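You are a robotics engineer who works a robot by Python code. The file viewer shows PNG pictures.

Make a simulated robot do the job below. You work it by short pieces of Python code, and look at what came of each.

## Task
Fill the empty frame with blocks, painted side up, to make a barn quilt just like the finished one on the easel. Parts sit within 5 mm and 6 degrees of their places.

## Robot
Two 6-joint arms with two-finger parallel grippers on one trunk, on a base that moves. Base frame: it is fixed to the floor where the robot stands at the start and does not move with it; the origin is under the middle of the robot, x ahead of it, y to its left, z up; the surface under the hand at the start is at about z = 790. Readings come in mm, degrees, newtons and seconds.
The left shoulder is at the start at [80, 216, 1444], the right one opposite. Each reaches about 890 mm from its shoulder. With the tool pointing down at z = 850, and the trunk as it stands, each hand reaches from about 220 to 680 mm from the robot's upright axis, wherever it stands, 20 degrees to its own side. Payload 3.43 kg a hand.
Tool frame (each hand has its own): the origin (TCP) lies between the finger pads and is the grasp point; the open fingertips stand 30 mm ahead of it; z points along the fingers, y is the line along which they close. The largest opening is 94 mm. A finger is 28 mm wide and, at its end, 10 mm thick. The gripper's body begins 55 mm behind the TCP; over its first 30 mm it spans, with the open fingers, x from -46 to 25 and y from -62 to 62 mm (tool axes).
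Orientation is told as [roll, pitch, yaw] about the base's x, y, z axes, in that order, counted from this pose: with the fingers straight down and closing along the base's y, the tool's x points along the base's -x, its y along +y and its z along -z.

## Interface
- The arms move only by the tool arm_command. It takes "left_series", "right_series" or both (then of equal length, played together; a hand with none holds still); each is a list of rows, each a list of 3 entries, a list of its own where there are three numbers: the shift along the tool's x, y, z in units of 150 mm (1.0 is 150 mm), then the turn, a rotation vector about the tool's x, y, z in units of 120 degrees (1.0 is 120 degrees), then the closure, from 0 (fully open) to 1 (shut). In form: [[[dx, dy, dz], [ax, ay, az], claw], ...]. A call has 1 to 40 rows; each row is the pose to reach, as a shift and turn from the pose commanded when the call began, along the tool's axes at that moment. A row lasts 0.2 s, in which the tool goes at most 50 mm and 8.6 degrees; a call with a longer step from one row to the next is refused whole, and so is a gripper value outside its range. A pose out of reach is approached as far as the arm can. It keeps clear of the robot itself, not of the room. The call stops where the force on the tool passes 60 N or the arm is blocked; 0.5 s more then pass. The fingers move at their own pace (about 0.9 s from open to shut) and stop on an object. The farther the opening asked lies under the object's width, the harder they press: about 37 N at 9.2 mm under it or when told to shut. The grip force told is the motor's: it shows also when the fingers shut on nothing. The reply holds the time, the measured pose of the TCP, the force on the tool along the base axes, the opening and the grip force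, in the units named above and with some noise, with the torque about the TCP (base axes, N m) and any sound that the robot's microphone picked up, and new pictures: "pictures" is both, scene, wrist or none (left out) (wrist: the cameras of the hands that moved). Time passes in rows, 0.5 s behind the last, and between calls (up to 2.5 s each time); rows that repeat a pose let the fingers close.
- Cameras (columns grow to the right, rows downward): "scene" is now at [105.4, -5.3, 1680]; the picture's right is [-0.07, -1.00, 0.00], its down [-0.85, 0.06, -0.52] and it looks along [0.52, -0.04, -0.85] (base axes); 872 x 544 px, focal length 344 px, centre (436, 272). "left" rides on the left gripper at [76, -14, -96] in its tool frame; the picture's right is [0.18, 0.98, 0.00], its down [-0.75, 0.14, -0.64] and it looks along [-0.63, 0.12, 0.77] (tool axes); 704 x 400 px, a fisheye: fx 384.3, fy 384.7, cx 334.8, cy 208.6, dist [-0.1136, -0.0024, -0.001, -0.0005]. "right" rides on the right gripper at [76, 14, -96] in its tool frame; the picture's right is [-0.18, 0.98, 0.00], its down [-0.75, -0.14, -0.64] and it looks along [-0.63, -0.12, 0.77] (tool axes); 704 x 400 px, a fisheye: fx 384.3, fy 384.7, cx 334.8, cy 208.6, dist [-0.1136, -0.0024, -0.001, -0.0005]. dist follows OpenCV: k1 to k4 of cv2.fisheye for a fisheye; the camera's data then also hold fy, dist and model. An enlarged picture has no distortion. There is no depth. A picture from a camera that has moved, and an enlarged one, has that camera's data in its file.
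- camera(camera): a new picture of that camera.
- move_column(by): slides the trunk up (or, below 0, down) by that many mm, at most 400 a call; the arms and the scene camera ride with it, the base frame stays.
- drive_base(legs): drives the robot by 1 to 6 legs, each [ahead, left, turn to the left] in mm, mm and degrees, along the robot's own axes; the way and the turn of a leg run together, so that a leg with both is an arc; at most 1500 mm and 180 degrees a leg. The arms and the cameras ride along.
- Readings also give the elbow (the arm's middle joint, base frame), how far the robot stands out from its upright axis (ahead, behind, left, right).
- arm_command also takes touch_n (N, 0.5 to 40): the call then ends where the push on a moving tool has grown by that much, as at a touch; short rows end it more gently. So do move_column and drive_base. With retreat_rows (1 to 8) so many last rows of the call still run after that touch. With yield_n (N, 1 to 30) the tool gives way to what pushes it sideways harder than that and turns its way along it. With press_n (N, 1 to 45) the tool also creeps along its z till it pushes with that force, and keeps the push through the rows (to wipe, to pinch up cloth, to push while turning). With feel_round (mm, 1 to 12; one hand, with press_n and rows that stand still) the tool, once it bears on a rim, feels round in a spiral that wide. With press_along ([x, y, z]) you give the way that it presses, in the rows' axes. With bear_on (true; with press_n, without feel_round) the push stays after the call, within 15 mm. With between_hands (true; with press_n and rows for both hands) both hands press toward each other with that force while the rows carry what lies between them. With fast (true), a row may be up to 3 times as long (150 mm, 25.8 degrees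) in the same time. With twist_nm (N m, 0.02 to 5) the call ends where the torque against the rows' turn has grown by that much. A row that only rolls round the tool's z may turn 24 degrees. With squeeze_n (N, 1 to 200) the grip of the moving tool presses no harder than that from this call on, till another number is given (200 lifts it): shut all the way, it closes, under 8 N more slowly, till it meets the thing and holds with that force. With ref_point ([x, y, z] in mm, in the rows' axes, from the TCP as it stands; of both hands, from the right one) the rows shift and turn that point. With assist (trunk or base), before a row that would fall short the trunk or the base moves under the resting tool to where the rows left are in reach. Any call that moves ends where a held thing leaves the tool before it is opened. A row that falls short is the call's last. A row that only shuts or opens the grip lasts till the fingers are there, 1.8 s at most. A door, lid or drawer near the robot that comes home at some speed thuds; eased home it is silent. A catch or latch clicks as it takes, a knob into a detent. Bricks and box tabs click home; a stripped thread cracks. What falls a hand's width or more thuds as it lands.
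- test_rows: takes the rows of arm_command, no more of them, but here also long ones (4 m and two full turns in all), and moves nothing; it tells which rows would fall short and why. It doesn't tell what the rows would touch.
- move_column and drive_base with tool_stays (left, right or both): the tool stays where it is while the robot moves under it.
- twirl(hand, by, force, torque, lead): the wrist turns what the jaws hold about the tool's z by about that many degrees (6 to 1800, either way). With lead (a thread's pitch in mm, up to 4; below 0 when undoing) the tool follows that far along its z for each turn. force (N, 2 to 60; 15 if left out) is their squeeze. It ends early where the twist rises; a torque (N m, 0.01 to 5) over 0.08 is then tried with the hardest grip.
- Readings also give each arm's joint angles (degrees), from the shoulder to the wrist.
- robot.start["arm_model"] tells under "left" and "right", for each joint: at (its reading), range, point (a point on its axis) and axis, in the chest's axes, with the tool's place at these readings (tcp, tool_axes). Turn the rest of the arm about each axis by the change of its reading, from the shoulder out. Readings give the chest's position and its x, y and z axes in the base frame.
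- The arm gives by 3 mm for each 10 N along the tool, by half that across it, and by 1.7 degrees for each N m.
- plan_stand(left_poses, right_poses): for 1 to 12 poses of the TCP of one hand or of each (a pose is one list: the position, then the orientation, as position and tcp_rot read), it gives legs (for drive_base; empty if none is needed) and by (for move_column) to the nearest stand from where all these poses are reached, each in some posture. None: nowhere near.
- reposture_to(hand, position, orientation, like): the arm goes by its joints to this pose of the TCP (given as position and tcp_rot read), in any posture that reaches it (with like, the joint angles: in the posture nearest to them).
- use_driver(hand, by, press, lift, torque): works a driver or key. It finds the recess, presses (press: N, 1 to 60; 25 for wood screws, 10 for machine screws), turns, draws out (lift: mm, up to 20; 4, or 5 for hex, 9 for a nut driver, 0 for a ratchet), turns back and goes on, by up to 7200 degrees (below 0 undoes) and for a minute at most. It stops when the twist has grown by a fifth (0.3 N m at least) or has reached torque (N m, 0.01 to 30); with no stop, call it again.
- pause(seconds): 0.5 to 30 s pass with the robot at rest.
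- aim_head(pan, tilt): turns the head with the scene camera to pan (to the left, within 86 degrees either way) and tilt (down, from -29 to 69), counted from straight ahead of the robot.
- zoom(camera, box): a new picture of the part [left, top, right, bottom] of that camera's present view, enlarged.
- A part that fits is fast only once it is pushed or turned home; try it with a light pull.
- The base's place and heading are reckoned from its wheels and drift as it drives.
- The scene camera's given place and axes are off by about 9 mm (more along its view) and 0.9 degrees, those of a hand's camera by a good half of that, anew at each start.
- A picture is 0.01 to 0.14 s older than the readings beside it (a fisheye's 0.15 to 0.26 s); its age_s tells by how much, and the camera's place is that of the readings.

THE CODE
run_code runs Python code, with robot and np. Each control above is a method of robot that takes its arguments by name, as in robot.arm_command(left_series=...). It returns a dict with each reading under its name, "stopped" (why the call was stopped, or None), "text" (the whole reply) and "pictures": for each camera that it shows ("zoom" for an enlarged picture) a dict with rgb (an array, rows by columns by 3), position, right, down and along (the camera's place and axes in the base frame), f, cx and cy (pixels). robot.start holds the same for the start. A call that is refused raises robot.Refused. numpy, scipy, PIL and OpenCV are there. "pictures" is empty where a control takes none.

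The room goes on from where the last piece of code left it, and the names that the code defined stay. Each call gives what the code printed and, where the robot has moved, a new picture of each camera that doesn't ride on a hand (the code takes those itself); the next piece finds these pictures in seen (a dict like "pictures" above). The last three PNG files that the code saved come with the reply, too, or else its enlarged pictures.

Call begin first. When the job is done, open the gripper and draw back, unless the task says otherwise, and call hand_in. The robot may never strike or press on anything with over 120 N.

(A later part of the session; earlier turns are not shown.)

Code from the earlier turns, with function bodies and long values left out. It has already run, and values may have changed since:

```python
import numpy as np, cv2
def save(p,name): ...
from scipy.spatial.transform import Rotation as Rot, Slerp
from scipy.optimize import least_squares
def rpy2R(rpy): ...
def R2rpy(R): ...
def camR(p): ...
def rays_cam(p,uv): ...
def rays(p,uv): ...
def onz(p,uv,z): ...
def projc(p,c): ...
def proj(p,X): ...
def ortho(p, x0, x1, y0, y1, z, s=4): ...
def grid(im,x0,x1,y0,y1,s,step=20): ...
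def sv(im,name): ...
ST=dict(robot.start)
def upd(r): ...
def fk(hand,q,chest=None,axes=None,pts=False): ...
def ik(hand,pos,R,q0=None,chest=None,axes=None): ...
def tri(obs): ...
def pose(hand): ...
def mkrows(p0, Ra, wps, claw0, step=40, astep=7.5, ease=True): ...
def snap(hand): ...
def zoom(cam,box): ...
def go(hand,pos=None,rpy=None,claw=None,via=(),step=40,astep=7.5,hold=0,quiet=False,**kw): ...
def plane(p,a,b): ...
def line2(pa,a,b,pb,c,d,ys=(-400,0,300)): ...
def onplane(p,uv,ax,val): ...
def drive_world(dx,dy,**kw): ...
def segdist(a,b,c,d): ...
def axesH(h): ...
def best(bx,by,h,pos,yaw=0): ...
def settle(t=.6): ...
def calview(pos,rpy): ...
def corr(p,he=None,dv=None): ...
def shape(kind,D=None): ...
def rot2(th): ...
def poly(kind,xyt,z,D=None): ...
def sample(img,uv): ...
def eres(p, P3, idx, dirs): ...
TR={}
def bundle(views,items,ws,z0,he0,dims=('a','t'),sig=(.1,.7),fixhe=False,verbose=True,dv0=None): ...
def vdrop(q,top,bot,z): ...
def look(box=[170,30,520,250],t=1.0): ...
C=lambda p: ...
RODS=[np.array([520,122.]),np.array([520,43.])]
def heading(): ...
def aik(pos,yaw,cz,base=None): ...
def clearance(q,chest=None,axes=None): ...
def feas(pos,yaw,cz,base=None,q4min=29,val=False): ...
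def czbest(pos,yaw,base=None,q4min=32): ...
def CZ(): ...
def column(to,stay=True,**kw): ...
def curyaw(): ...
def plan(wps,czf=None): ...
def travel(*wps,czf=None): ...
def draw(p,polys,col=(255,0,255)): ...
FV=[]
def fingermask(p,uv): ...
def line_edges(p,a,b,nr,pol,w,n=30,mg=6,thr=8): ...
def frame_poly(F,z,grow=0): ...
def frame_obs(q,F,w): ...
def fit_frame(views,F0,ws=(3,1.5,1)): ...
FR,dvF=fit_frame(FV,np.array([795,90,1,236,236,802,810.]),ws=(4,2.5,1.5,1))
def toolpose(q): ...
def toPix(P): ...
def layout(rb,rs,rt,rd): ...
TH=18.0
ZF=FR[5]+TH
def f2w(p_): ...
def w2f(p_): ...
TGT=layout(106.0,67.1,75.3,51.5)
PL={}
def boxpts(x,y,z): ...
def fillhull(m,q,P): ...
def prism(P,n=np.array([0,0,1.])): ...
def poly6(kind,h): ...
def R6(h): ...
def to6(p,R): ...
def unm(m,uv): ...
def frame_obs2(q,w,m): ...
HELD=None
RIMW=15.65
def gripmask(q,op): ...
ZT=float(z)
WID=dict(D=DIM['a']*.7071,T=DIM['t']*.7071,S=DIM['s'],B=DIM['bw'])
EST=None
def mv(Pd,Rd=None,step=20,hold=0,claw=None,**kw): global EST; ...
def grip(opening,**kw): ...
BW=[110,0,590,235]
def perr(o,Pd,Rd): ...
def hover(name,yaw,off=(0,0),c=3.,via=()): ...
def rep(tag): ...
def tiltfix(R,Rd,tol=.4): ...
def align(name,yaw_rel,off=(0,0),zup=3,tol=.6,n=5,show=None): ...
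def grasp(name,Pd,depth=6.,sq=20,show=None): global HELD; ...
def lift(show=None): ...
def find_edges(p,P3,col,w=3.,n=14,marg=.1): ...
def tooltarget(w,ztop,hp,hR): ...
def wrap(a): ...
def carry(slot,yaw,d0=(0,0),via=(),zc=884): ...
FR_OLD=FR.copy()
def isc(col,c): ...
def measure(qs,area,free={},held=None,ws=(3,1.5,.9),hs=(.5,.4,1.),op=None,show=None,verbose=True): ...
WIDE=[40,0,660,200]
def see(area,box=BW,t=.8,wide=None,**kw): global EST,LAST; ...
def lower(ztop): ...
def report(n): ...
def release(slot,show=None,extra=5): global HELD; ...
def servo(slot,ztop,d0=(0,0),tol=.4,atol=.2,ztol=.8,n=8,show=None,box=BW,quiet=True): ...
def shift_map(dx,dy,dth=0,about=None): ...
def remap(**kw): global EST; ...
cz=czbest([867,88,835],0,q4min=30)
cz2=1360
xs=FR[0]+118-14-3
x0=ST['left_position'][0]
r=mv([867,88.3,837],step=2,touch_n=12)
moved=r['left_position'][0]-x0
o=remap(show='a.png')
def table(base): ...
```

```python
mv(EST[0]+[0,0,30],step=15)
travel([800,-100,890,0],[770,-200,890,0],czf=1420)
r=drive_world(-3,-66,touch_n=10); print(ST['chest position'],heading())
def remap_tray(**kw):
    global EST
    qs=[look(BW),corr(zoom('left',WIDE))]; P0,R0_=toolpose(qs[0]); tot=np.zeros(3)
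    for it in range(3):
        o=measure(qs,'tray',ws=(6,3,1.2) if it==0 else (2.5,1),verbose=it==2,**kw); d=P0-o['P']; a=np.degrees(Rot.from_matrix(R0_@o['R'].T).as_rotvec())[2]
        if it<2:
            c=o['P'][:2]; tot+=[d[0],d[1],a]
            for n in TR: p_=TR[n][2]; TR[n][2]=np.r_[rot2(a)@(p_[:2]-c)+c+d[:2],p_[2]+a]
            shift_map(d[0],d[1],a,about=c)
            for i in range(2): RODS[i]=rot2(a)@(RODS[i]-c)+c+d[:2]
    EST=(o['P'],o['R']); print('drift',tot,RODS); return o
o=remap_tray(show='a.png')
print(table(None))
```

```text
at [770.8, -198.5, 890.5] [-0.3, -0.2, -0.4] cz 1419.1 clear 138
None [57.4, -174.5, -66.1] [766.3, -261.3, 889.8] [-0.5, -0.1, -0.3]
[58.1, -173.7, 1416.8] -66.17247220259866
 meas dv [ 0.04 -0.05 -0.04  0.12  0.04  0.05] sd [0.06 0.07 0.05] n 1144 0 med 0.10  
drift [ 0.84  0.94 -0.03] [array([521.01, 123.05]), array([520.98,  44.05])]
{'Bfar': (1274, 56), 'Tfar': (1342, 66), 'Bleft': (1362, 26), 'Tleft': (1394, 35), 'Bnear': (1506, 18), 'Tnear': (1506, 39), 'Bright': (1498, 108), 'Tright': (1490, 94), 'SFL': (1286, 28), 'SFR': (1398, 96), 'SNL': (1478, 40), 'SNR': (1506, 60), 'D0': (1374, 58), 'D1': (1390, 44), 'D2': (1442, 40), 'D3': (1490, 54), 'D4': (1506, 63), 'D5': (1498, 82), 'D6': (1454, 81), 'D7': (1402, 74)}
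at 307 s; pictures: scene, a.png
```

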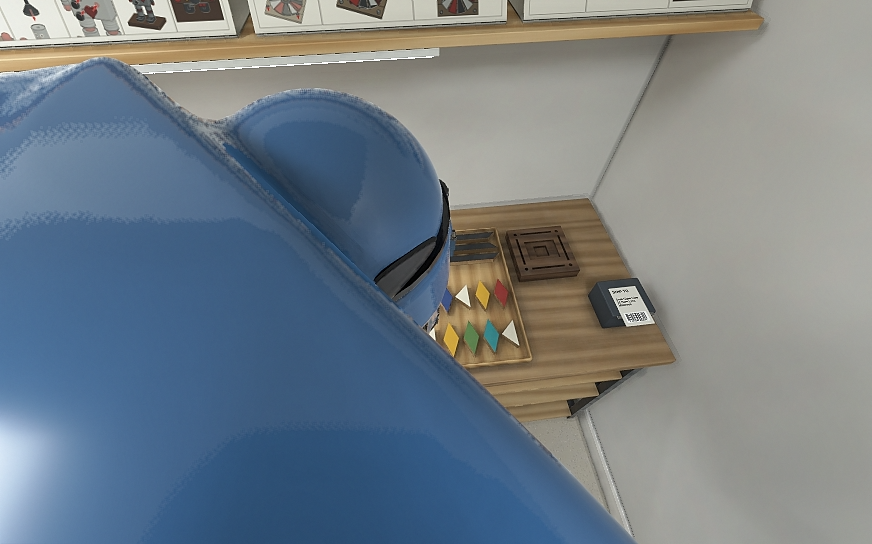

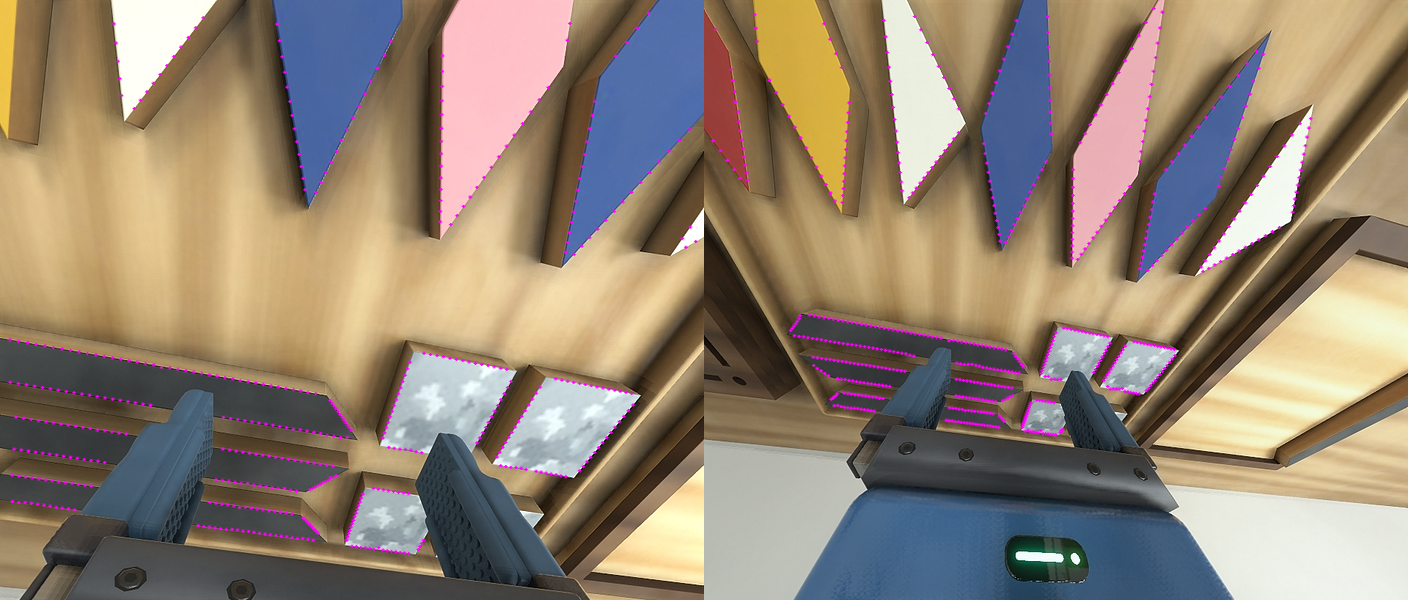

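```python
def measure(qs,area,free={},held=None,ws=(3,1.5,1.),hs=(.5,.4,1.),op=None,show=None,verbose=True):
    if isinstance(qs,dict): qs=[qs]
    q0=qs[0]; qs=[dict(q,position=q0['position'],right=q0['right'],down=q0['down'],along=q0['along']) for q in qs]
    items,z=(TR,ZT) if area=='tray' else (PL,ZF)
    op=ST['left_opening'] if op is None else op
    P,R=toolpose(q0); fn=list(free)
    vis=[n for n in items if np.linalg.norm(items[n][2][:2]-P[:2])<240]
    h0=to6(P+R@held['p'],R@held['R']) if held else np.zeros(0)
    x=np.r_[np.zeros(6),h0,np.concatenate([items[n][2] for n in fn]) if fn else []]; x0=x.copy(); o=6+len(h0)
    sg=np.r_[[.1]*3,[1.]*3,([2,2,hs[0],hs[1],hs[1],3] if held else []),np.concatenate([[free[n],free[n],free[n]] for n in fn]) if fn else []]
    mgs=[gripmask(q,op) for q in qs]; K=np.ones((5,5),np.uint8)
    def ip(x,n): return x[o+3*fn.index(n):o+3*fn.index(n)+3] if n in fn else items[n][2]
    for w in ws:
        ob={}; hob=[]; fo=[]; dots=[]
        for qi,mg in zip(qs,mgs):
            q=corr(qi,x[:6]); m=mg.copy(); dd=[]
            if held:
                HP=poly6(held['kind'],x[6:12]); e=find_edges(qi,HP,held['col'],w,n=24 if qi is qs[0] else 8)
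                e=[a for a in e if unm(mg,[a[1]])[0]]
                if len(e)>5: hob.append((np.array([a for a,b in e]),rays_cam(qi,[b for a,b in e]))); dd+=[b for a,b in e]
                mh=np.zeros_like(m); fillhull(mh,qi,prism(HP)); m|=cv2.dilate(mh,K)
            mp=np.zeros_like(m)
            for n in vis:
                PP=poly(items[n][0],ip(x,n),z); e=find_edges(q,PP,items[n][1],w,n=14 if qi is qs[0] else 8); e=[a for a in e if unm(m,[a[1]])[0]]
                if len(e)>3: ob.setdefault(n,[]).append((np.array([a for a,b in e]),rays_cam(qi,[b for a,b in e]))); dd+=[b for a,b in e]
                fillhull(mp,q,prism(PP))
            if area=='frame':
                f_=frame_obs2(q,w,m|cv2.dilate(mp,K)); fo+=f_
                for a in f_: dd+=list(a[3])
            dots.append(dd)
        cat=lambda L:(np.concatenate([a for a,b in L]),np.concatenate([b for a,b in L]))
        obs=[(n,*cat(L)) for n,L in ob.items()]; hob=cat(hob) if hob else None
        def res(x,full=False):
            q=corr(q0,x[:6]); r=[eres(q,poly(items[n][0],ip(x,n),z),i,d) for n,i,d in obs]+[eres(q,PP,i,d) for PP,i,d,e in fo]
            if hob is not None: r.append(eres(q0,poly6(held['kind'],x[6:12]),hob[0],hob[1]))
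            be=[0. if (w>2 or len(obs)<=j<len(obs)+len(fo)) else np.sum(.7*np.tanh(a/.7))/(len(a)+4) for j,a in enumerate(r)]
            r=[a-b for a,b in zip(r,be)]
            return (r,np.array(be)) if full else r
        def f(x):
            r,be=res(x,True); r=np.concatenate(r+[np.zeros(1)])/.15; r=np.sign(r)*np.sqrt(2*np.log1p(r*r/2)) if w<2 else np.sign(r)*np.sqrt(2*(np.sqrt(1+r*r)-1))
            return np.r_[.5*r,be/.15,(x-x0)/sg]
        s=least_squares(f,x,max_nfev=20); x=s.x
    sd=np.sqrt(np.diag(np.linalg.inv(s.jac.T@s.jac))); q=corr(q0,x[:6]); Pw,Rw=toolpose(q); rr,be=res(x,True)
    out=dict(q=q,qs=[corr(a,x[:6]) for a in qs],P=Pw,R=Rw,dv=x[:6],sd=sd,items={n:ip(x,n).copy() for n in fn},isd={n:sd[o+3*i:o+3*i+3] for i,n in enumerate(fn)},cnt={n:len(i) for n,i,d in obs},nf=sum(len(a[1]) for a in fo),be=be)
    out['rms']={n:round(float(np.median(abs(r))),2) for (n,*_),r in zip(obs,rr)}
    if fo: out['rms']['frame']=round(float(np.median(abs(np.concatenate(rr[len(obs):len(obs)+len(fo)])))),2)
    if held:
        out['hp']=R.T@(x[6:9]-P); out['hR']=R.T@R6(x[6:12]); out['h']=to6(Pw+Rw@out['hp'],Rw@out['hR']); out['nh']=0 if hob is None else len(hob[0]); out['hsd']=sd[6:12]
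    if verbose:
        bad={n:v for n,v in out['rms'].items() if v>.2}
        print(' meas dv',x[:6],'sd',sd[3:6],'n',sum(out['cnt'].values()),out['nf'],'med %.2f'%np.median(abs(np.concatenate(rr+[np.zeros(1)]))),('off:%s'%bad if bad else ''),('| held n %d hp %s sd %s'%(out['nh'],out['hp'],sd[6:9]) if held else ''))
    if show:
        ims=[]
        for qi,dd in zip(qs,dots):
            im=np.ascontiguousarray(qi['rgb']).copy()
            for u in dd: cv2.circle(im,(int(u[0]*16),int(u[1]*16)),16,(255,0,255),-1,cv2.LINE_AA,4)
            ims.append(im[:600])
        sv(np.hstack(ims),show)
    return out
def align(name,yaw_rel,off=(0,0),zup=3,tol=.7,n=6,show=None):
    for i in range(n):
        o=see('tray',free={name:1.5},verbose=False,show=show,wide=True); p_=o['items'][name]
        if o['cnt'].get(name,0)<25 or np.abs(o['dv'][3:]).max()>3.5: raise RuntimeError('block not where mapped')
        TR[name][2]=p_
        Pd=np.r_[p_[:2]+rot2(p_[2])@np.array(off,float),ZT+30+zup]; Rd=rpy2R([0,0,p_[2]+yaw_rel]); e,a=perr(o,Pd,Rd)
        ok=np.hypot(*e[:2])<tol and abs(e[2])<1.5 and abs(a[2])<.5 and np.hypot(*a[:2])<.55
        if ok or i==n-1: print(' align',i,e,a,'n',o['cnt'].get(name,0),sum(o['cnt'].values()),{k:v for k,v in o['rms'].items() if v>.25}); break
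        g=1 if np.hypot(*e[:2])>1.3 else .6
        mv(o['P']+e*[g,g,1],tiltfix(o['R'],Rd))
    return np.r_[EST[0][:2],Pd[2]]
def grasp(name,Pd,depth=6.,sq=20,show=None):
    global HELD
    r=mv([Pd[0],Pd[1],ZT+30-depth],step=3,touch_n=5)
    if r['stopped']: raise RuntimeError('touched on the way down')
    o=see('tray',free={name:1.},verbose=False,t=.5,wide=True); dep=ZT+30-o['P'][2]
    if abs(dep-depth)>.6: mv(o['P']+[0,0,(dep-depth)*.7],step=3)
    r=grip(0,squeeze_n=sq); settle(.5)
    o=see('tray',free={name:1.5},verbose=False,t=.5,show=show,wide=True); p_=o['items'][name]; k,col,_=TR.pop(name)
    h=np.r_[p_[:2],ZT,0,0,p_[2]]; HELD=dict(name=name,kind=k,col=col,p=o['R'].T@(h[:3]-o['P']),R=o['R'].T@R6(h))
    print(' grip',ST['left_opening'],ST['left_gripper_force'],ST['left_force'],'in hand',HELD['p'],'n',o['cnt'].get(name))
def lift(show=None):
    mv(EST[0]+[0,0,44],step=11)
    o=see('tray',held=HELD,show=show,verbose=False,hs=(.3,.6)); print(' slip',o['hp']-HELD['p'],np.degrees(Rot.from_matrix(o['hR']@HELD['R'].T).as_rotvec()),'n',o['nh'],'open',ST['left_opening'])
    if o['nh']<20: raise RuntimeError('not held')
    HELD['p']=np.r_[o['hp'][:2],HELD['p'][2]]; HELD['R']=o['hR']; return o
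def release(slot,show=None,extra=5,op2=60):
    global HELD
    h=LAST['h']; k,col=HELD['kind'],HELD['col']
    r=grip(WID[k]+extra); print(' open',r['left_opening'],[l for l in r['text'].split('\n') if 'sound' in l or 'heard' in l])
    PL[slot]=[k,col,np.r_[h[:2],h[5]]]; HELD=None
    mv(EST[0]+[0,0,8],step=4); mv(EST[0]+[0,0,24],step=12,claw=1-max(op2,WID[k]+extra)/94)
    settle(.5); o=see('frame',free={slot:2.},show=show); PL[slot][2]=o['items'][slot]; print(report(slot),'n',o['cnt'].get(slot),'sd',o['isd'][slot],'rms',o['rms'].get(slot))
hover('b1',90,c=3.5,via=[[777,-300,890,90]]); Pd=align('b1',0); grasp('b1',Pd); lift()
carry('Bfar',90,d0=(-2.5,0),via=[[790,-100,886,90],[820,60,886,90]])
o=servo('Bfar',ZF+TH+3,d0=(-2.5,-1),tol=.8,ztol=2,atol=.3,show='a.png')
```

```text
at [777.9, -354.8, 858.2] [-0.3, -0.2, 89.8] cz 1449.0 clear 257
opening 29.5 asked 29.584027239733082
 align 1 [ 0.55  0.04 -0.19] [-0.24  0.18  0.09] n 158 780 {}
 grip 22.4 18.4 [0.0, 0.2, 0.5] in hand [ 0.83  0.01 23.83] n 121
 slip [-0.24  0.    0.01] [-0.    0.18  0.07] n 69 open 22.3
at [866.0, 93.0, 864.8] [0.1, 0.1, 90.5] cz 1274.7 clear 52
 servo 1 [-0.06 -0.25 -0.13] yaw -0.25 tilt [-0.2  0.1] n 128 0 307 sd [0.22 0.35 0.16] slip [-0.21 -0.22  0.  ] {}
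at 335 s; pictures: scene, a.png
```

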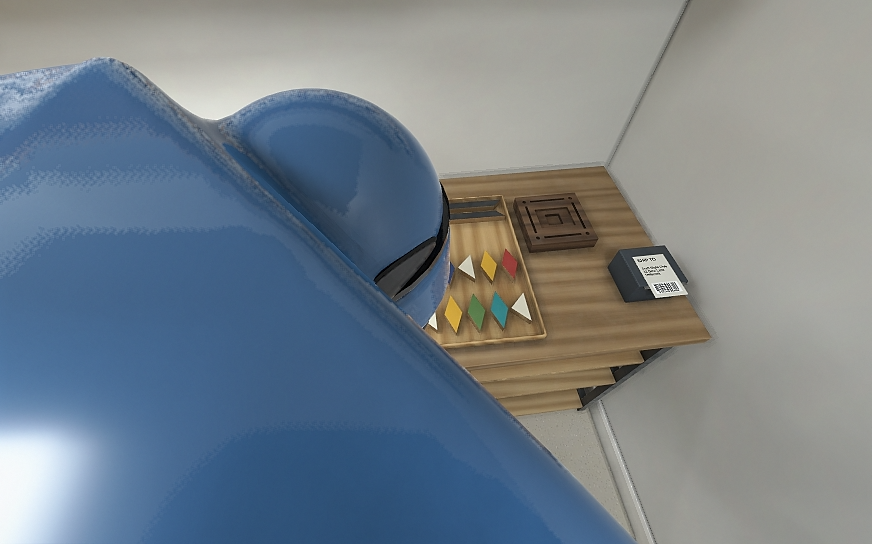

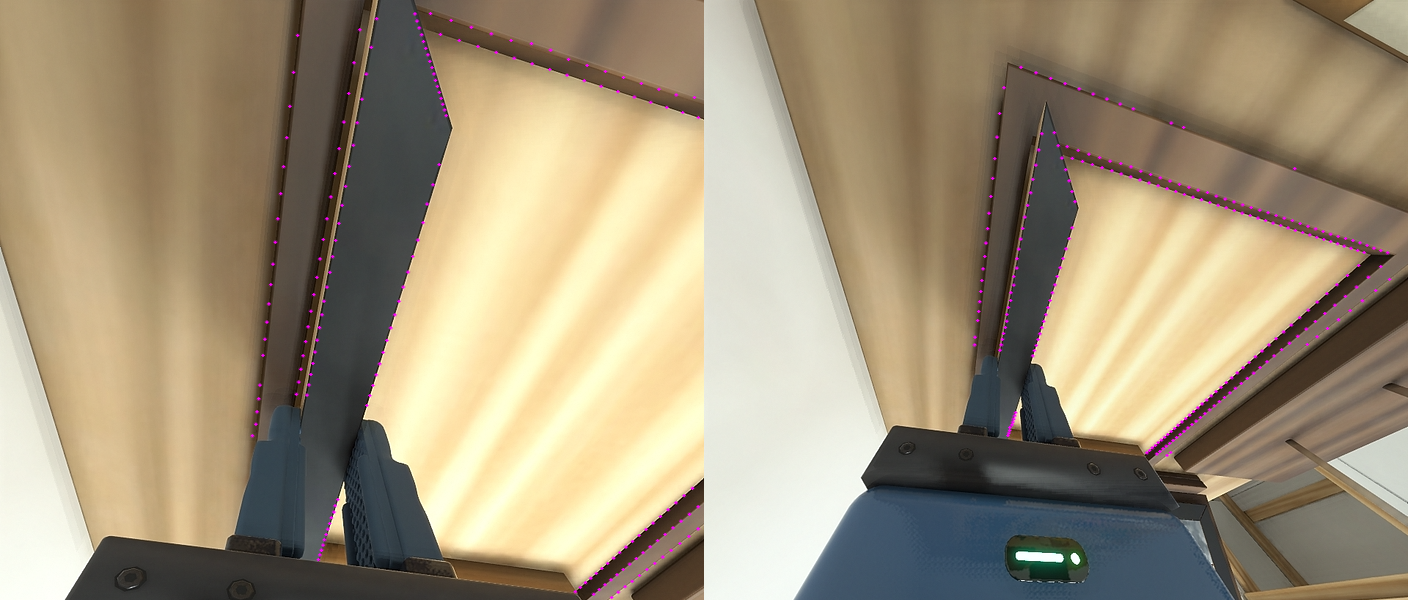

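```python
def sep(A,B):
    best=-1e9
    for P,Q in ((A,B),(B,A)):
        E=np.roll(P,-1,0)-P; N=np.c_[E[:,1],-E[:,0]]; N/=np.linalg.norm(N,axis=1,keepdims=True)
        best=max(best,((Q@N.T).min(0)-np.sum(P*N,1)).max())
    return best
def gaps(slot,pf,skip=()):
    A=poly(TGT[slot][0],pf,0)[:,:2]; g={'rim':FR[3]/2-np.abs(A).max()}
    for n in PL:
        if n!=slot and n not in skip: g[n]=sep(A,poly(PL[n][0],w2f(PL[n][2]),0)[:,:2])
    return {k:round(float(v),2) for k,v in g.items() if v<6}
def best_offset(slot,R=4,cap=2.5):
    from scipy.optimize import minimize
    def f(d):
        g=list(gaps(slot,TGT[slot][2]+np.r_[d,0]).values())+[cap]; return -min(g)+.06*np.hypot(*d)+max(0,np.hypot(*d)-R)
    c=[(x,y) for x in np.arange(-R,R+.1,.5) for y in np.arange(-R,R+.1,.5)]; d=np.array(min(c,key=f))
    c=[d+(x,y) for x in np.arange(-.4,.41,.1) for y in np.arange(-.4,.41,.1)]; d=np.array(min(c,key=f))
    print(' aim gaps',gaps(slot,TGT[slot][2]),'| descent offset',d,gaps(slot,TGT[slot][2]+np.r_[d,0])); return d
def nowgaps(slot): h=LAST['h']; return gaps(slot,w2f(np.r_[h[:2],h[5]]))
d=best_offset('Bfar')
o=servo('Bfar',ZF+TH+2,d0=d,tol=.6,ztol=1.5,atol=.25); print(nowgaps('Bfar'))
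lower(ZF+2.0)
o=servo('Bfar',ZF+1.2,d0=(0,-.3),tol=.4,atol=.18); print(nowgaps('Bfar'))
release('Bfar',show='a.png')
```

```text
aim gaps {'rim': 0.68, 'Bleft': 1.09} | descent offset [-0.5 -0.7] {'rim': 1.18, 'Bleft': 1.23}
 servo 2 [0.31 0.   0.79] yaw 0.24 tilt [-0.16  0.15] n 128 0 285 sd [0.23 0.35 0.17] slip [-0.13 -0.14  0.  ] {}
{'rim': 1.01, 'Bleft': 1.27}
 servo 7 [0.45 0.26 0.5 ] yaw 0.24 tilt [0.21 0.09] n 128 0 208 sd [0.2  0.37 0.17] slip [ 0.25 -0.01 -0.01] {}
 (not converged)
{'rim': 0.66, 'Bleft': 1.42}
 open 27.4 []
 meas dv [ 0.16 -0.49  0.07  2.82 -0.02  0.09] sd [0.19 0.23 0.09] n 269 348 med 0.11 off:{'Bleft': 0.4} 
Bfar vs aim [-1.15 -0.63] -0.05 deg | vs nominal 0.6 mm n 242 sd [0.14 0.13 0.04] rms 0.13
at 355 s; pictures: scene, a.png
```

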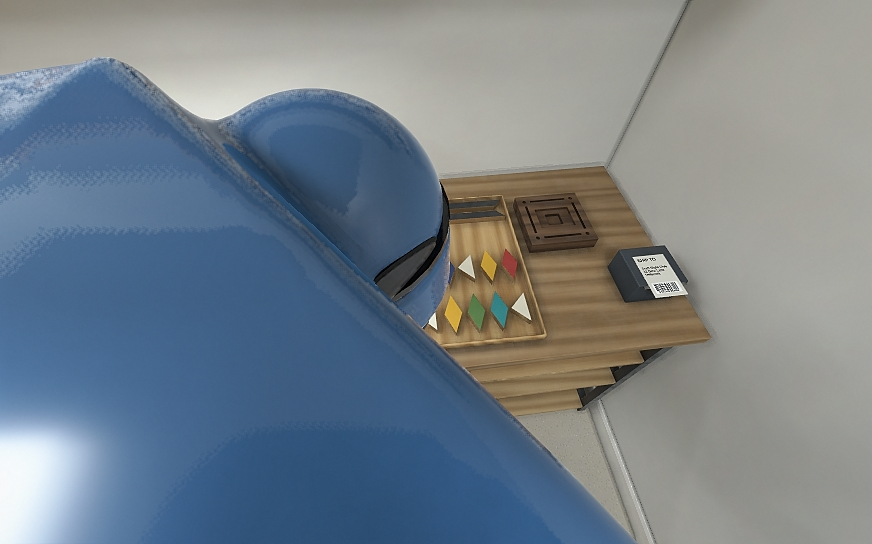

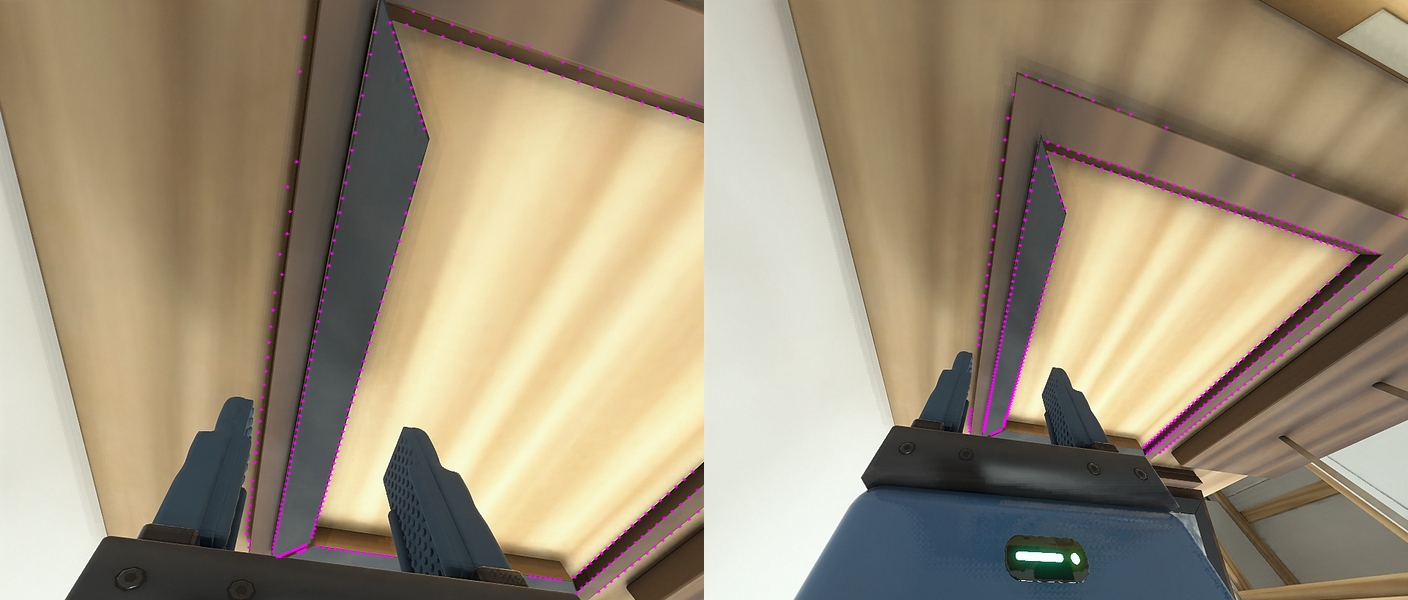

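```python
qs=LAST['qs']; q=corr(qs[0],-LAST['dv'])
import matplotlib; matplotlib.use('Agg'); import matplotlib.pyplot as plt
fig,ax=plt.subplots(2,3,figsize=(14,7))
def prof(q,i,s,grow):
    P=frame_poly(FR,FR[6],grow); a,b=P[i],P[(i+1)%4]; d=(b-a)/np.linalg.norm(b-a); nr=np.cross(d,[0,0,1]); ts=np.arange(-5,5,.1)
    return ts,np.mean([sample(q['rgb'].astype(np.float32),proj(q,a+d*(s+k)+ts[:,None]*nr)) for k in (-1,0,1)],0)
qw=corr(qs[1],-LAST['dv'])
for A,(qq,i,s) in zip(ax.ravel(),[(q,0,40),(q,0,90),(q,0,160),(qw,3,220),(qw,3,150),(qw,2,150)]):
    ts,c=prof(qq,i,s,RIMW)
    for k,cc in enumerate('rgb'): A.plot(ts,c[:,k],cc)
    A.set_title(str((i,s)))
plt.savefig('a.png',dpi=80)
```

```text
Traceback (most recent call last):
  File "code56", line 3, in <module>
    import matplotlib; matplotlib.use('Agg'); import matplotlib.pyplot as plt
    ^^^^^^^^^^^^^^^^^
ModuleNotFoundError: No module named 'matplotlib'
at 355 s; pictures: none, as the robot has not moved
```

```python
def strip(q,i,z,s0,s1,t0=-25,t1=24,res=6):
    P=frame_poly(FR,z,0); a,b=P[i],P[(i+1)%4]; d=(b-a)/np.linalg.norm(b-a); nr=np.cross(d,[0,0,1])
    T_,S_=np.meshgrid(np.arange(t0,t1,1/res),np.arange(s0,s1,.5)); X=a+S_[...,None]*d+T_[...,None]*nr
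    im=sample(q['rgb'].astype(np.float32),proj(q,X.reshape(-1,3)).reshape(*T_.shape,2)).clip(0,255).astype(np.uint8)
    for t in (0,RIMW):
        for v in range(0,im.shape[0],40): im[v:v+6,int(round((t-t0)*res))]=(0,255,0)
    return im
qw=corr(qs[1],-LAST['dv'])
sv(np.hstack([strip(q,0,FR[6],0,236),strip(qw,0,FR[6],0,236),strip(qw,3,FR[6],0,236),strip(qw,2,FR[6],0,236)]),'a.png')
```

```text
at 355 s; pictures: a.png
```

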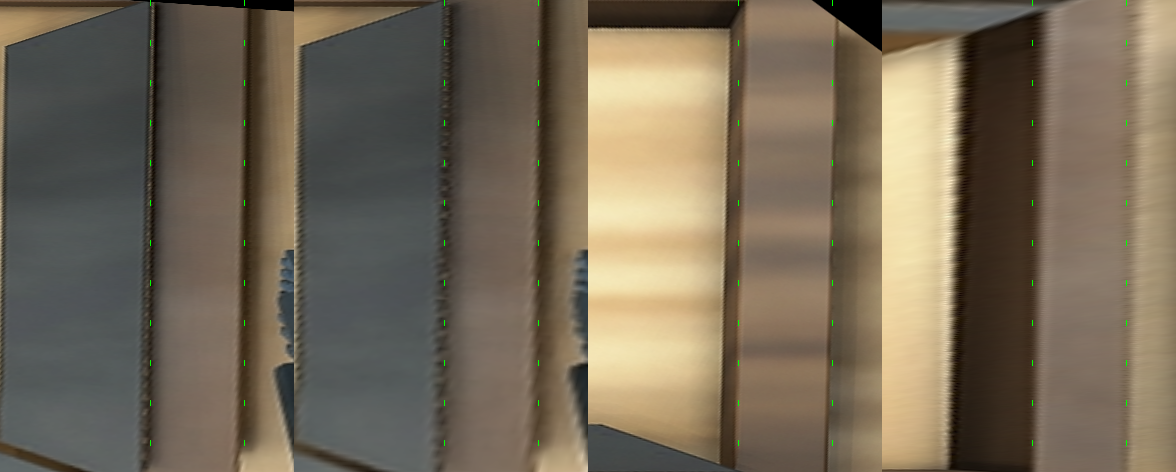

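```python
def frame_obs2(q,w,m):
    o=[]
    for lev,grow in ((5,0),(6,0),(6,RIMW)):
        P=frame_poly(FR,FR[lev],grow)
        for i in range(4):
            a,b=P[i],P[(i+1)%4]; nr=np.cross((b-a)/np.linalg.norm(b-a),[0,0,1]); ins=(a-q['position'])@nr
            if grow==0:
                if 'B'+['far','left','near','right'][i] in PL: continue
                if lev==5 and ins<35: continue
                if lev==6 and -3<ins<35: continue
                pol=-1 if (lev==5 or ins<0) else 1
            else:
                if ins<3: continue
                pol=-1
            e=line_edges(q,a,b,nr,pol,w,thr=5 if grow==0 else 3,n=40)
            if len(e)>3:
                e=e[unm(m,e)]
                if len(e)>3: o.append((P,np.full(len(e),i),rays_cam(q,e),e))
    return o
FRn=FR.copy(); PLn=PL; FR=FR_OLD.copy(); PL={}
for v,d in zip(FV,dvF):
    q=corr(v,d)
    for PP,i,dd,e in frame_obs2(q,2,gripmask(q,94.2)):
        if abs(PP[0,0]-frame_poly(FR,0,RIMW)[0,0])<1e-6:
            X=onz(q,e,FR[6]); L=np.array([w2f(np.r_[a[:2],0])[:2] for a in X]); L=abs(L).max(1)-FR[3]/2; print(i[0],len(e),np.percentile(L,[10,50,90]))
FR=FRn; PL=PLn
```

```text
0 8 [14.14 14.2  14.54]
1 10 [14.41 15.36 15.42]
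2 29 [14.65 14.68 14.7 ]
1 20 [14.17 14.42 14.69]
2 16 [14.63 14.65 14.67]
3 24 [14.61 14.72 14.79]
0 17 [14.32 14.43 14.52]
1 22 [15.02 15.03 15.08]
2 31 [14.45 14.65 14.8 ]
0 23 [14.48 14.65 14.82]
1 16 [13.69 15.23 15.44]
2 22 [14.31 14.5  14.6 ]
3 18 [15.09 15.14 15.18]
at 355 s; pictures: none, as the robot has not moved
```

```python
RIMW=14.8
def measure(qs,area,free={},held=None,ws=(3,1.5,1.),hs=(.5,.4,1.),op=None,show=None,verbose=True):
    if isinstance(qs,dict): qs=[qs]
    q0=qs[0]; qs=[dict(q,position=q0['position'],right=q0['right'],down=q0['down'],along=q0['along']) for q in qs]
    items,z=(TR,ZT) if area=='tray' else (PL,ZF)
    op=ST['left_opening'] if op is None else op
    P,R=toolpose(q0); fn=list(free)
    vis=[n for n in items if np.linalg.norm(items[n][2][:2]-P[:2])<240]
    h0=to6(P+R@held['p'],R@held['R']) if held else np.zeros(0)
    x=np.r_[np.zeros(6),h0,np.concatenate([items[n][2] for n in fn]) if fn else []]; x0=x.copy(); o=6+len(h0)
    sg=np.r_[[.08,.08,.12],[1.]*3,([2,2,hs[0],hs[1],hs[1],3] if held else []),np.concatenate([[free[n],free[n],free[n]] for n in fn]) if fn else []]
    mgs=[gripmask(q,op) for q in qs]; K=np.ones((5,5),np.uint8)
    def ip(x,n): return x[o+3*fn.index(n):o+3*fn.index(n)+3] if n in fn else items[n][2]
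    for w in ws:
        ob={}; hob=[]; fo=[]; dots=[]
        for qi,mg in zip(qs,mgs):
            q=corr(qi,x[:6]); m=mg.copy(); dd=[]
            if held:
                HP=poly6(held['kind'],x[6:12]); e=find_edges(qi,HP,held['col'],w,n=24 if qi is qs[0] else 8)
                e=[a for a in e if unm(mg,[a[1]])[0]]
                if len(e)>5: hob.append((np.array([a for a,b in e]),rays_cam(qi,[b for a,b in e]))); dd+=[b for a,b in e]
                mh=np.zeros_like(m); fillhull(mh,qi,prism(HP)); m|=cv2.dilate(mh,K)
            mp=np.zeros_like(m)
            for n in vis:
                PP=poly(items[n][0],ip(x,n),z); e=find_edges(q,PP,items[n][1],w,n=14 if qi is qs[0] else 8); e=[a for a in e if unm(m,[a[1]])[0]]
                if len(e)>3: ob.setdefault(n,[]).append((np.array([a for a,b in e]),rays_cam(qi,[b for a,b in e]))); dd+=[b for a,b in e]
                fillhull(mp,q,prism(PP))
            if area=='frame':
                f_=frame_obs2(q,w,m|cv2.dilate(mp,K)); fo+=f_
                for a in f_: dd+=list(a[3])
            dots.append(dd)
        cat=lambda L:(np.concatenate([a for a,b in L]),np.concatenate([b for a,b in L]))
        obs=[(n,*cat(L)) for n,L in ob.items()]; hob=cat(hob) if hob else None
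        outer=[np.ptp(a[0][:,0])>255 for a in fo]
        bs=np.array([.15]*len(obs)+[.4 if u else .15 for u in outer]+([.15] if hob is not None else []))
        wt=[1]*len(obs)+[.4 if u else 1 for u in outer]+[1]
        def res(x,full=False):
            q=corr(q0,x[:6]); r=[eres(q,poly(items[n][0],ip(x,n),z),i,d) for n,i,d in obs]+[eres(q,PP,i,d) for PP,i,d,e in fo]
            if hob is not None: r.append(eres(q0,poly6(held['kind'],x[6:12]),hob[0],hob[1]))
            be=[0. if w>2 else np.sum(.7*np.tanh(a/.7))/(len(a)+4) for j,a in enumerate(r)]
            r=[a-b for a,b in zip(r,be)]
            return (r,np.array(be)) if full else r
        def f(x):
            r,be=res(x,True); r=np.concatenate([a*k for a,k in zip(r,wt)]+[np.zeros(1)])/.15; r=np.sign(r)*np.sqrt(2*np.log1p(r*r/2)) if w<2 else np.sign(r)*np.sqrt(2*(np.sqrt(1+r*r)-1))
            return np.r_[.4*r,be/bs,(x-x0)/sg]
        s=least_squares(f,x,max_nfev=20); x=s.x
    sd=np.sqrt(np.diag(np.linalg.inv(s.jac.T@s.jac))); q=corr(q0,x[:6]); Pw,Rw=toolpose(q); rr,be=res(x,True)
    out=dict(q=q,qs=[corr(a,x[:6]) for a in qs],P=Pw,R=Rw,dv=x[:6],sd=sd,items={n:ip(x,n).copy() for n in fn},isd={n:sd[o+3*i:o+3*i+3] for i,n in enumerate(fn)},cnt={n:len(i) for n,i,d in obs},nf=sum(len(a[1]) for a in fo),be=be)
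    out['rms']={n:round(float(np.median(abs(r))),2) for (n,*_),r in zip(obs,rr)}
    if fo: out['rms']['frame']=round(float(np.median(abs(np.concatenate(rr[len(obs):len(obs)+len(fo)])))),2)
    if held:
        out['hp']=R.T@(x[6:9]-P); out['hR']=R.T@R6(x[6:12]); out['h']=to6(Pw+Rw@out['hp'],Rw@out['hR']); out['nh']=0 if hob is None else len(hob[0]); out['hsd']=sd[6:12]
    if verbose:
        bad={n:v for n,v in out['rms'].items() if v>.2}
        print(' meas dv',x[:6],'sd',sd[3:6],'n',sum(out['cnt'].values()),out['nf'],'med %.2f'%np.median(abs(np.concatenate(rr+[np.zeros(1)]))),('off:%s'%bad if bad else ''),('| held n %d hp %s sd %s'%(out['nh'],out['hp'],sd[6:9]) if held else ''))
    if show:
        ims=[]
        for qi,dd in zip(qs,dots):
            im=np.ascontiguousarray(qi['rgb']).copy()
            for u in dd: cv2.circle(im,(int(u[0]*16),int(u[1]*16)),16,(255,0,255),-1,cv2.LINE_AA,4)
            ims.append(im[:600])
        sv(np.hstack(ims),show)
    return out
SV=[]
def survey(poses,show='a.png',pri=1.):
    global SV
    acc={n:[] for n in PL}; SV=[]
    for p_ in poses:
        travel(p_); o=see('frame',free={n:pri for n in PL},show=show); SV.append(o)
        for n in PL:
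            if o['cnt'].get(n,0)>20: acc[n].append((o['items'][n],o['isd'][n]))
    for n in PL:
        if acc[n]:
            X=np.array([a for a,b in acc[n]]); W=1/(np.array([b for a,b in acc[n]])**2+.01); PL[n][2]=(X*W).sum(0)/W.sum(0); print(report(n),'spread',np.ptp(X,axis=0))
grip(90)
survey([[800,90,890,90],[790,100,890,0]])
```

```text
at [800.0, 91.0, 889.6] [0.2, 0.0, 90.1] cz 1276.1 clear 29
 meas dv [-0.07 -0.22  0.39  1.03  0.24  0.1 ] sd [0.39 0.3  0.19] n 288 366 med 0.05  
at [791.9, 99.8, 892.1] [-0.2, -0.1, -0.3] cz 1276.0 clear 22
 meas dv [ 0.04 -0.2   0.34  0.57 -1.02 -1.48] sd [0.39 0.32 0.19] n 297 326 med 0.08  
Bleft vs aim [-1.05 -0.33] 0.45 deg | vs nominal 1.3 mm spread [0.03 0.43 0.19]
Bfar vs aim [ 0.52 -0.54] 0.02 deg | vs nominal 1.7 mm spread [0.09 0.09 0.01]
at 362 s; pictures: scene, a.png
```

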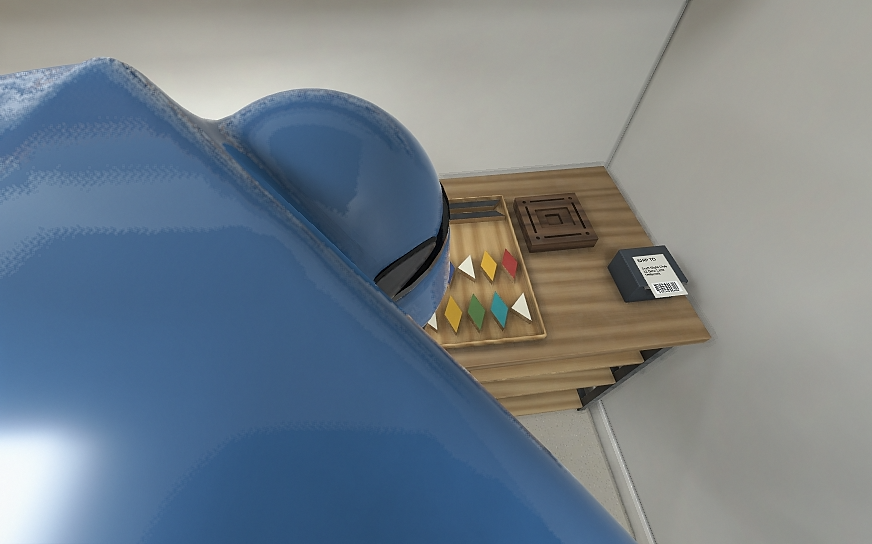

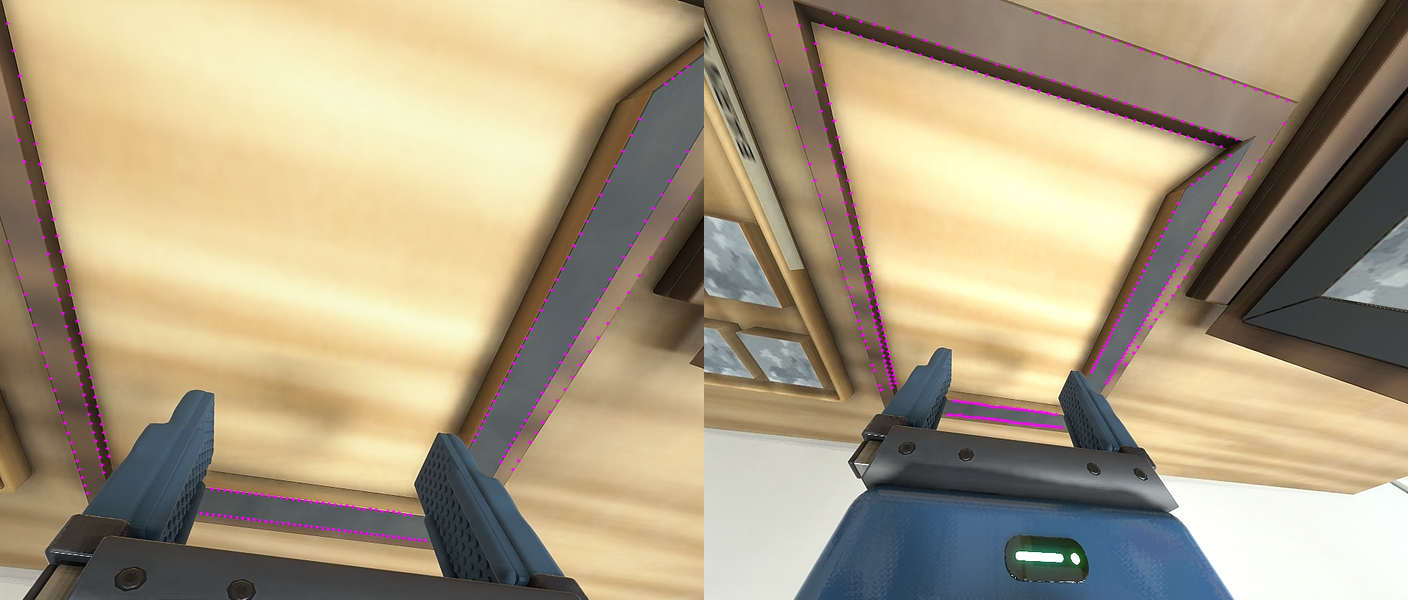

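```python
def AREA(a): return (TR,ZT) if a=='tray' else (PL,ZF)
def align(name,yaw_rel,off=(0,0),zup=3,tol=.7,n=6,show=None,area='tray'):
    I,Z=AREA(area)
    for i in range(n):
        o=see(area,free={name:1.5},verbose=False,show=show,wide=True); p_=o['items'][name]
        if o['cnt'].get(name,0)<25 or np.abs(o['dv'][3:]).max()>3.5: raise RuntimeError('block not where mapped')
        I[name][2]=p_
        Pd=np.r_[p_[:2]+rot2(p_[2])@np.array(off,float),Z+30+zup]; Rd=rpy2R([0,0,p_[2]+yaw_rel]); e,a=perr(o,Pd,Rd)
        ok=np.hypot(*e[:2])<tol and abs(e[2])<1.5 and abs(a[2])<.5 and np.hypot(*a[:2])<.55
        if ok or i==n-1: print(' align',i,e,a,'n',o['cnt'].get(name,0),sum(o['cnt'].values()),{k:v for k,v in o['rms'].items() if v>.25}); break
        g=1 if np.hypot(*e[:2])>1.3 else .6
        mv(o['P']+e*[g,g,1],tiltfix(o['R'],Rd))
    return np.r_[EST[0][:2],Pd[2]]
def grasp(name,Pd,depth=6.,sq=20,show=None,area='tray'):
    global HELD
    I,Z=AREA(area)
    r=mv([Pd[0],Pd[1],Z+30-depth],step=3,touch_n=5)
    if r['stopped']: raise RuntimeError('touched on the way down')
    o=see(area,free={name:1.},verbose=False,t=.5,wide=True); dep=Z+30-o['P'][2]
    if abs(dep-depth)>.6: mv(o['P']+[0,0,(dep-depth)*.7],step=3)
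    r=grip(0,squeeze_n=sq); settle(.5)
    o=see(area,free={name:1.5},verbose=False,t=.5,show=show,wide=True); p_=o['items'][name]; k,col,_=I.pop(name)
    h=np.r_[p_[:2],Z,0,0,p_[2]]; HELD=dict(name=name,kind=k,col=col,p=o['R'].T@(h[:3]-o['P']),R=o['R'].T@R6(h))
    print(' grip',ST['left_opening'],ST['left_gripper_force'],ST['left_force'],'in hand',HELD['p'],'n',o['cnt'].get(name))
travel([780,100,890,0],czf=1420); o=remap()
w=PL['Bleft'][2]; grip(30); travel([*w[:2],ZF+42,1],czf=czbest([*w[:2],843],0,q4min=32))
Pd=align('Bleft',180,area='frame'); grasp('Bleft',Pd,area='frame',depth=5.5)
mv(EST[0]+[0,0,1.5],step=2)
o=servo('Bleft',ZF+1.2,d0=(0.1,0),tol=.35,atol=.15,quiet=False); print(nowgaps('Bleft'))
release('Bleft',show='a.png',op2=45)
```

```text
at [779.2, 98.9, 890.8] [-0.2, -0.2, -0.2] cz 1418.8 clear 53
 meas dv [ 0.07  0.03  0.03 -0.09  0.41 -0.33] sd [0.22 0.16 0.1 ] n 304 349 med 0.07  
frame [765.45  91.53   0.93]
at [763.0, 197.3, 860.2] [0.0, 0.0, 0.6] cz 1365.6 clear 30
 align 1 [ 0.2  -0.4  -0.36] [-0.18 -0.09  0.09] n 156 164 {}
 grip 22.3 17.7 [0.1, 0.6, 0.2] in hand [ 0.5  -0.26 24.72] n 124
 servo 0 [1.12 0.66 0.83] yaw -0.27 tilt [-0.2  -0.11] n 132 9 123 sd [0.35 0.36 0.21] slip [0.01 0.   0.01] {}
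 servo 1 [1.04 0.68 0.32] yaw -0.26 tilt [-0.2 -0.1] n 132 8 126 sd [0.35 0.36 0.22] slip [ 0.02 -0.02  0.01] {}
 servo 2 [0.97 0.64 0.27] yaw -0.25 tilt [-0.2  -0.11] n 133 8 126 sd [0.35 0.36 0.22] slip [ 0.01 -0.    0.01] {}
 servo 3 [-0.21  0.06 -0.22] yaw -0.25 tilt [-0.08 -0.13] n 132 9 123 sd [0.36 0.37 0.21] slip [ 0.02 -0.02  0.01] {'Bfar': 0.28}
 servo 4 [-0.54 -0.12  0.52] yaw 0.20 tilt [-0.16 -0.13] n 132 9 123 sd [0.35 0.37 0.21] slip [ 0.02 -0.01  0.01] {}
 servo 5 [ 0.49 -0.26  0.08] yaw 0.14 tilt [-0.2  -0.16] n 132 7 125 sd [0.35 0.37 0.22] slip [0.01 0.   0.01] {}
 servo 6 [-0.88  0.05 -0.89] yaw 0.21 tilt [-0.07 -0.1 ] n 132 9 125 sd [0.35 0.36 0.21] slip [ 0.02 -0.01  0.01] {}
 servo 7 [ 0.14 -0.18  0.57] yaw -0.26 tilt [-0.18 -0.1 ] n 132 9 124 sd [0.35 0.37 0.21] slip [ 0.02 -0.02  0.01] {'Bfar': 0.27}
 (not converged)
{'rim': -0.02, 'Bfar': 2.86}
 open 29.7 []
 meas dv [ 0.04 -0.06  0.05 -1.22 -0.94  0.02] sd [0.32 0.29 0.14] n 296 198 med 0.07  
Bleft vs aim [0.16 0.01] 0.20 deg | vs nominal 1.1 mm n 240 sd [0.17 0.21 0.05] rms 0.09
at 394 s; pictures: scene, a.png
```

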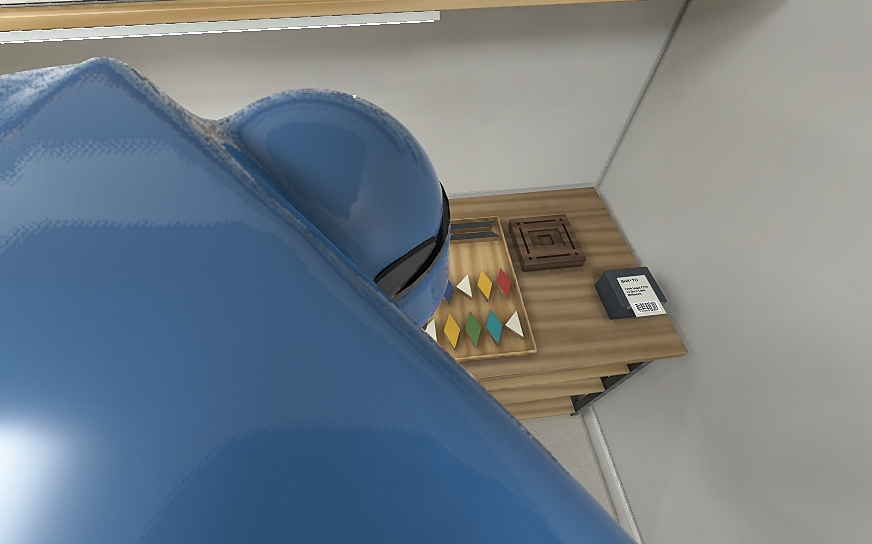

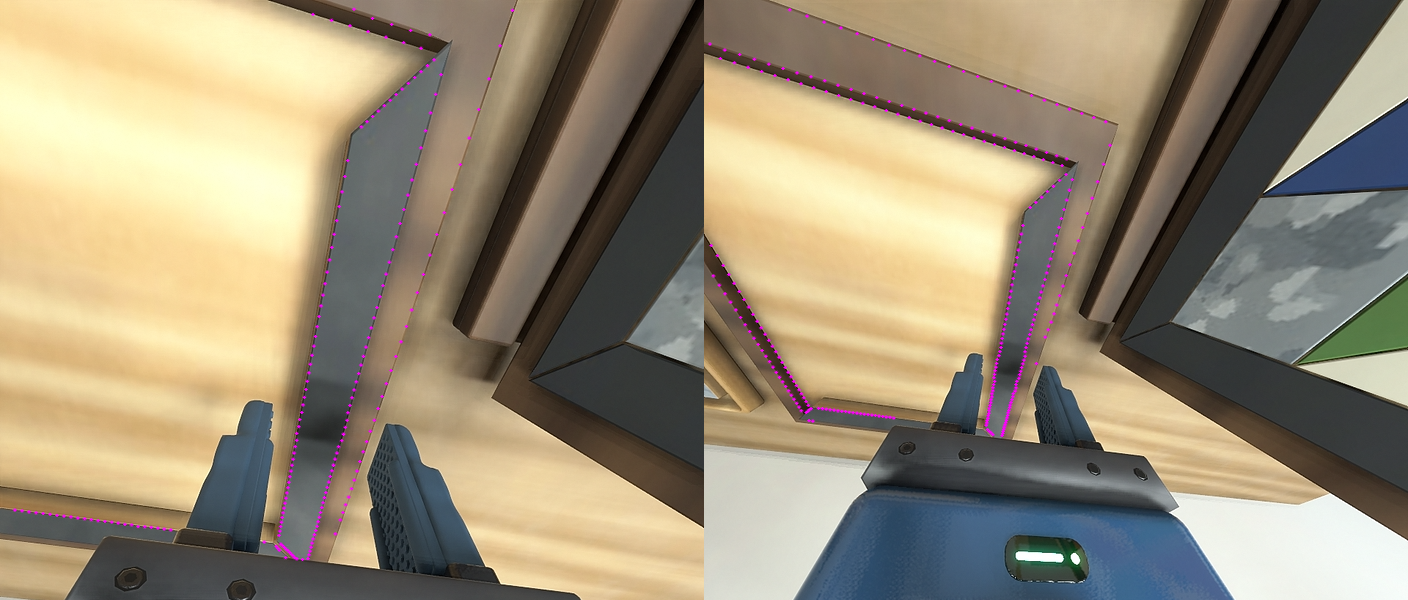

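```python
def up(z=886):
    p=pose('left')[0]; return [p[0],p[1],max(z,p[2]),curyaw()]
hover('b2',90,c=3.5,via=[up(),[780,60,890,40],[800,-200,890,90]]); Pd=align('b2',180); grasp('b2',Pd); lift()
carry('Bnear',90,d0=(.6,0),via=[[780,-100,886,90],[720,70,886,90]])
d=best_offset('Bnear')
o=servo('Bnear',ZF+TH+2.5,d0=d,tol=.5,ztol=1.5,atol=.27,show='a.png'); print(nowgaps('Bnear'),clearance(ST['left_joint angles']))
```

```text
column: None 1389.9 1394
at [819.3, -353.7, 857.0] [-0.1, 0.1, 90.3] cz 1389.9 clear 250
opening 29.8 asked 29.584027239733082
 align 1 [-0.45 -0.04 -0.59] [0.13 0.11 0.28] n 157 562 {}
 grip 22.2 17.3 [0.6, 0.1, -0.1] in hand [-0.37 -0.02 24.15] n 124
 slip [-0.04  0.04  0.02] [ 0.04 -0.12 -0.06] n 75 open 22.2
at [659.3, 89.6, 866.8] [0.1, 0.0, 90.8] cz 1503.3 clear 27
 aim gaps {'rim': 0.68, 'Bleft': 1.53} | descent offset [ 0.7 -0.4] {'rim': 1.38, 'Bleft': 1.32}
 servo 1 [ 0.01 -0.28 -0.13] yaw -0.06 tilt [0.4  0.08] n 133 69 109 sd [0.34 0.35 0.21] slip [-0.29 -0.57  0.  ] {}
{'rim': 1.25, 'Bleft': 1.22} 25.370476593583135
at 421 s; pictures: scene, a.png
```

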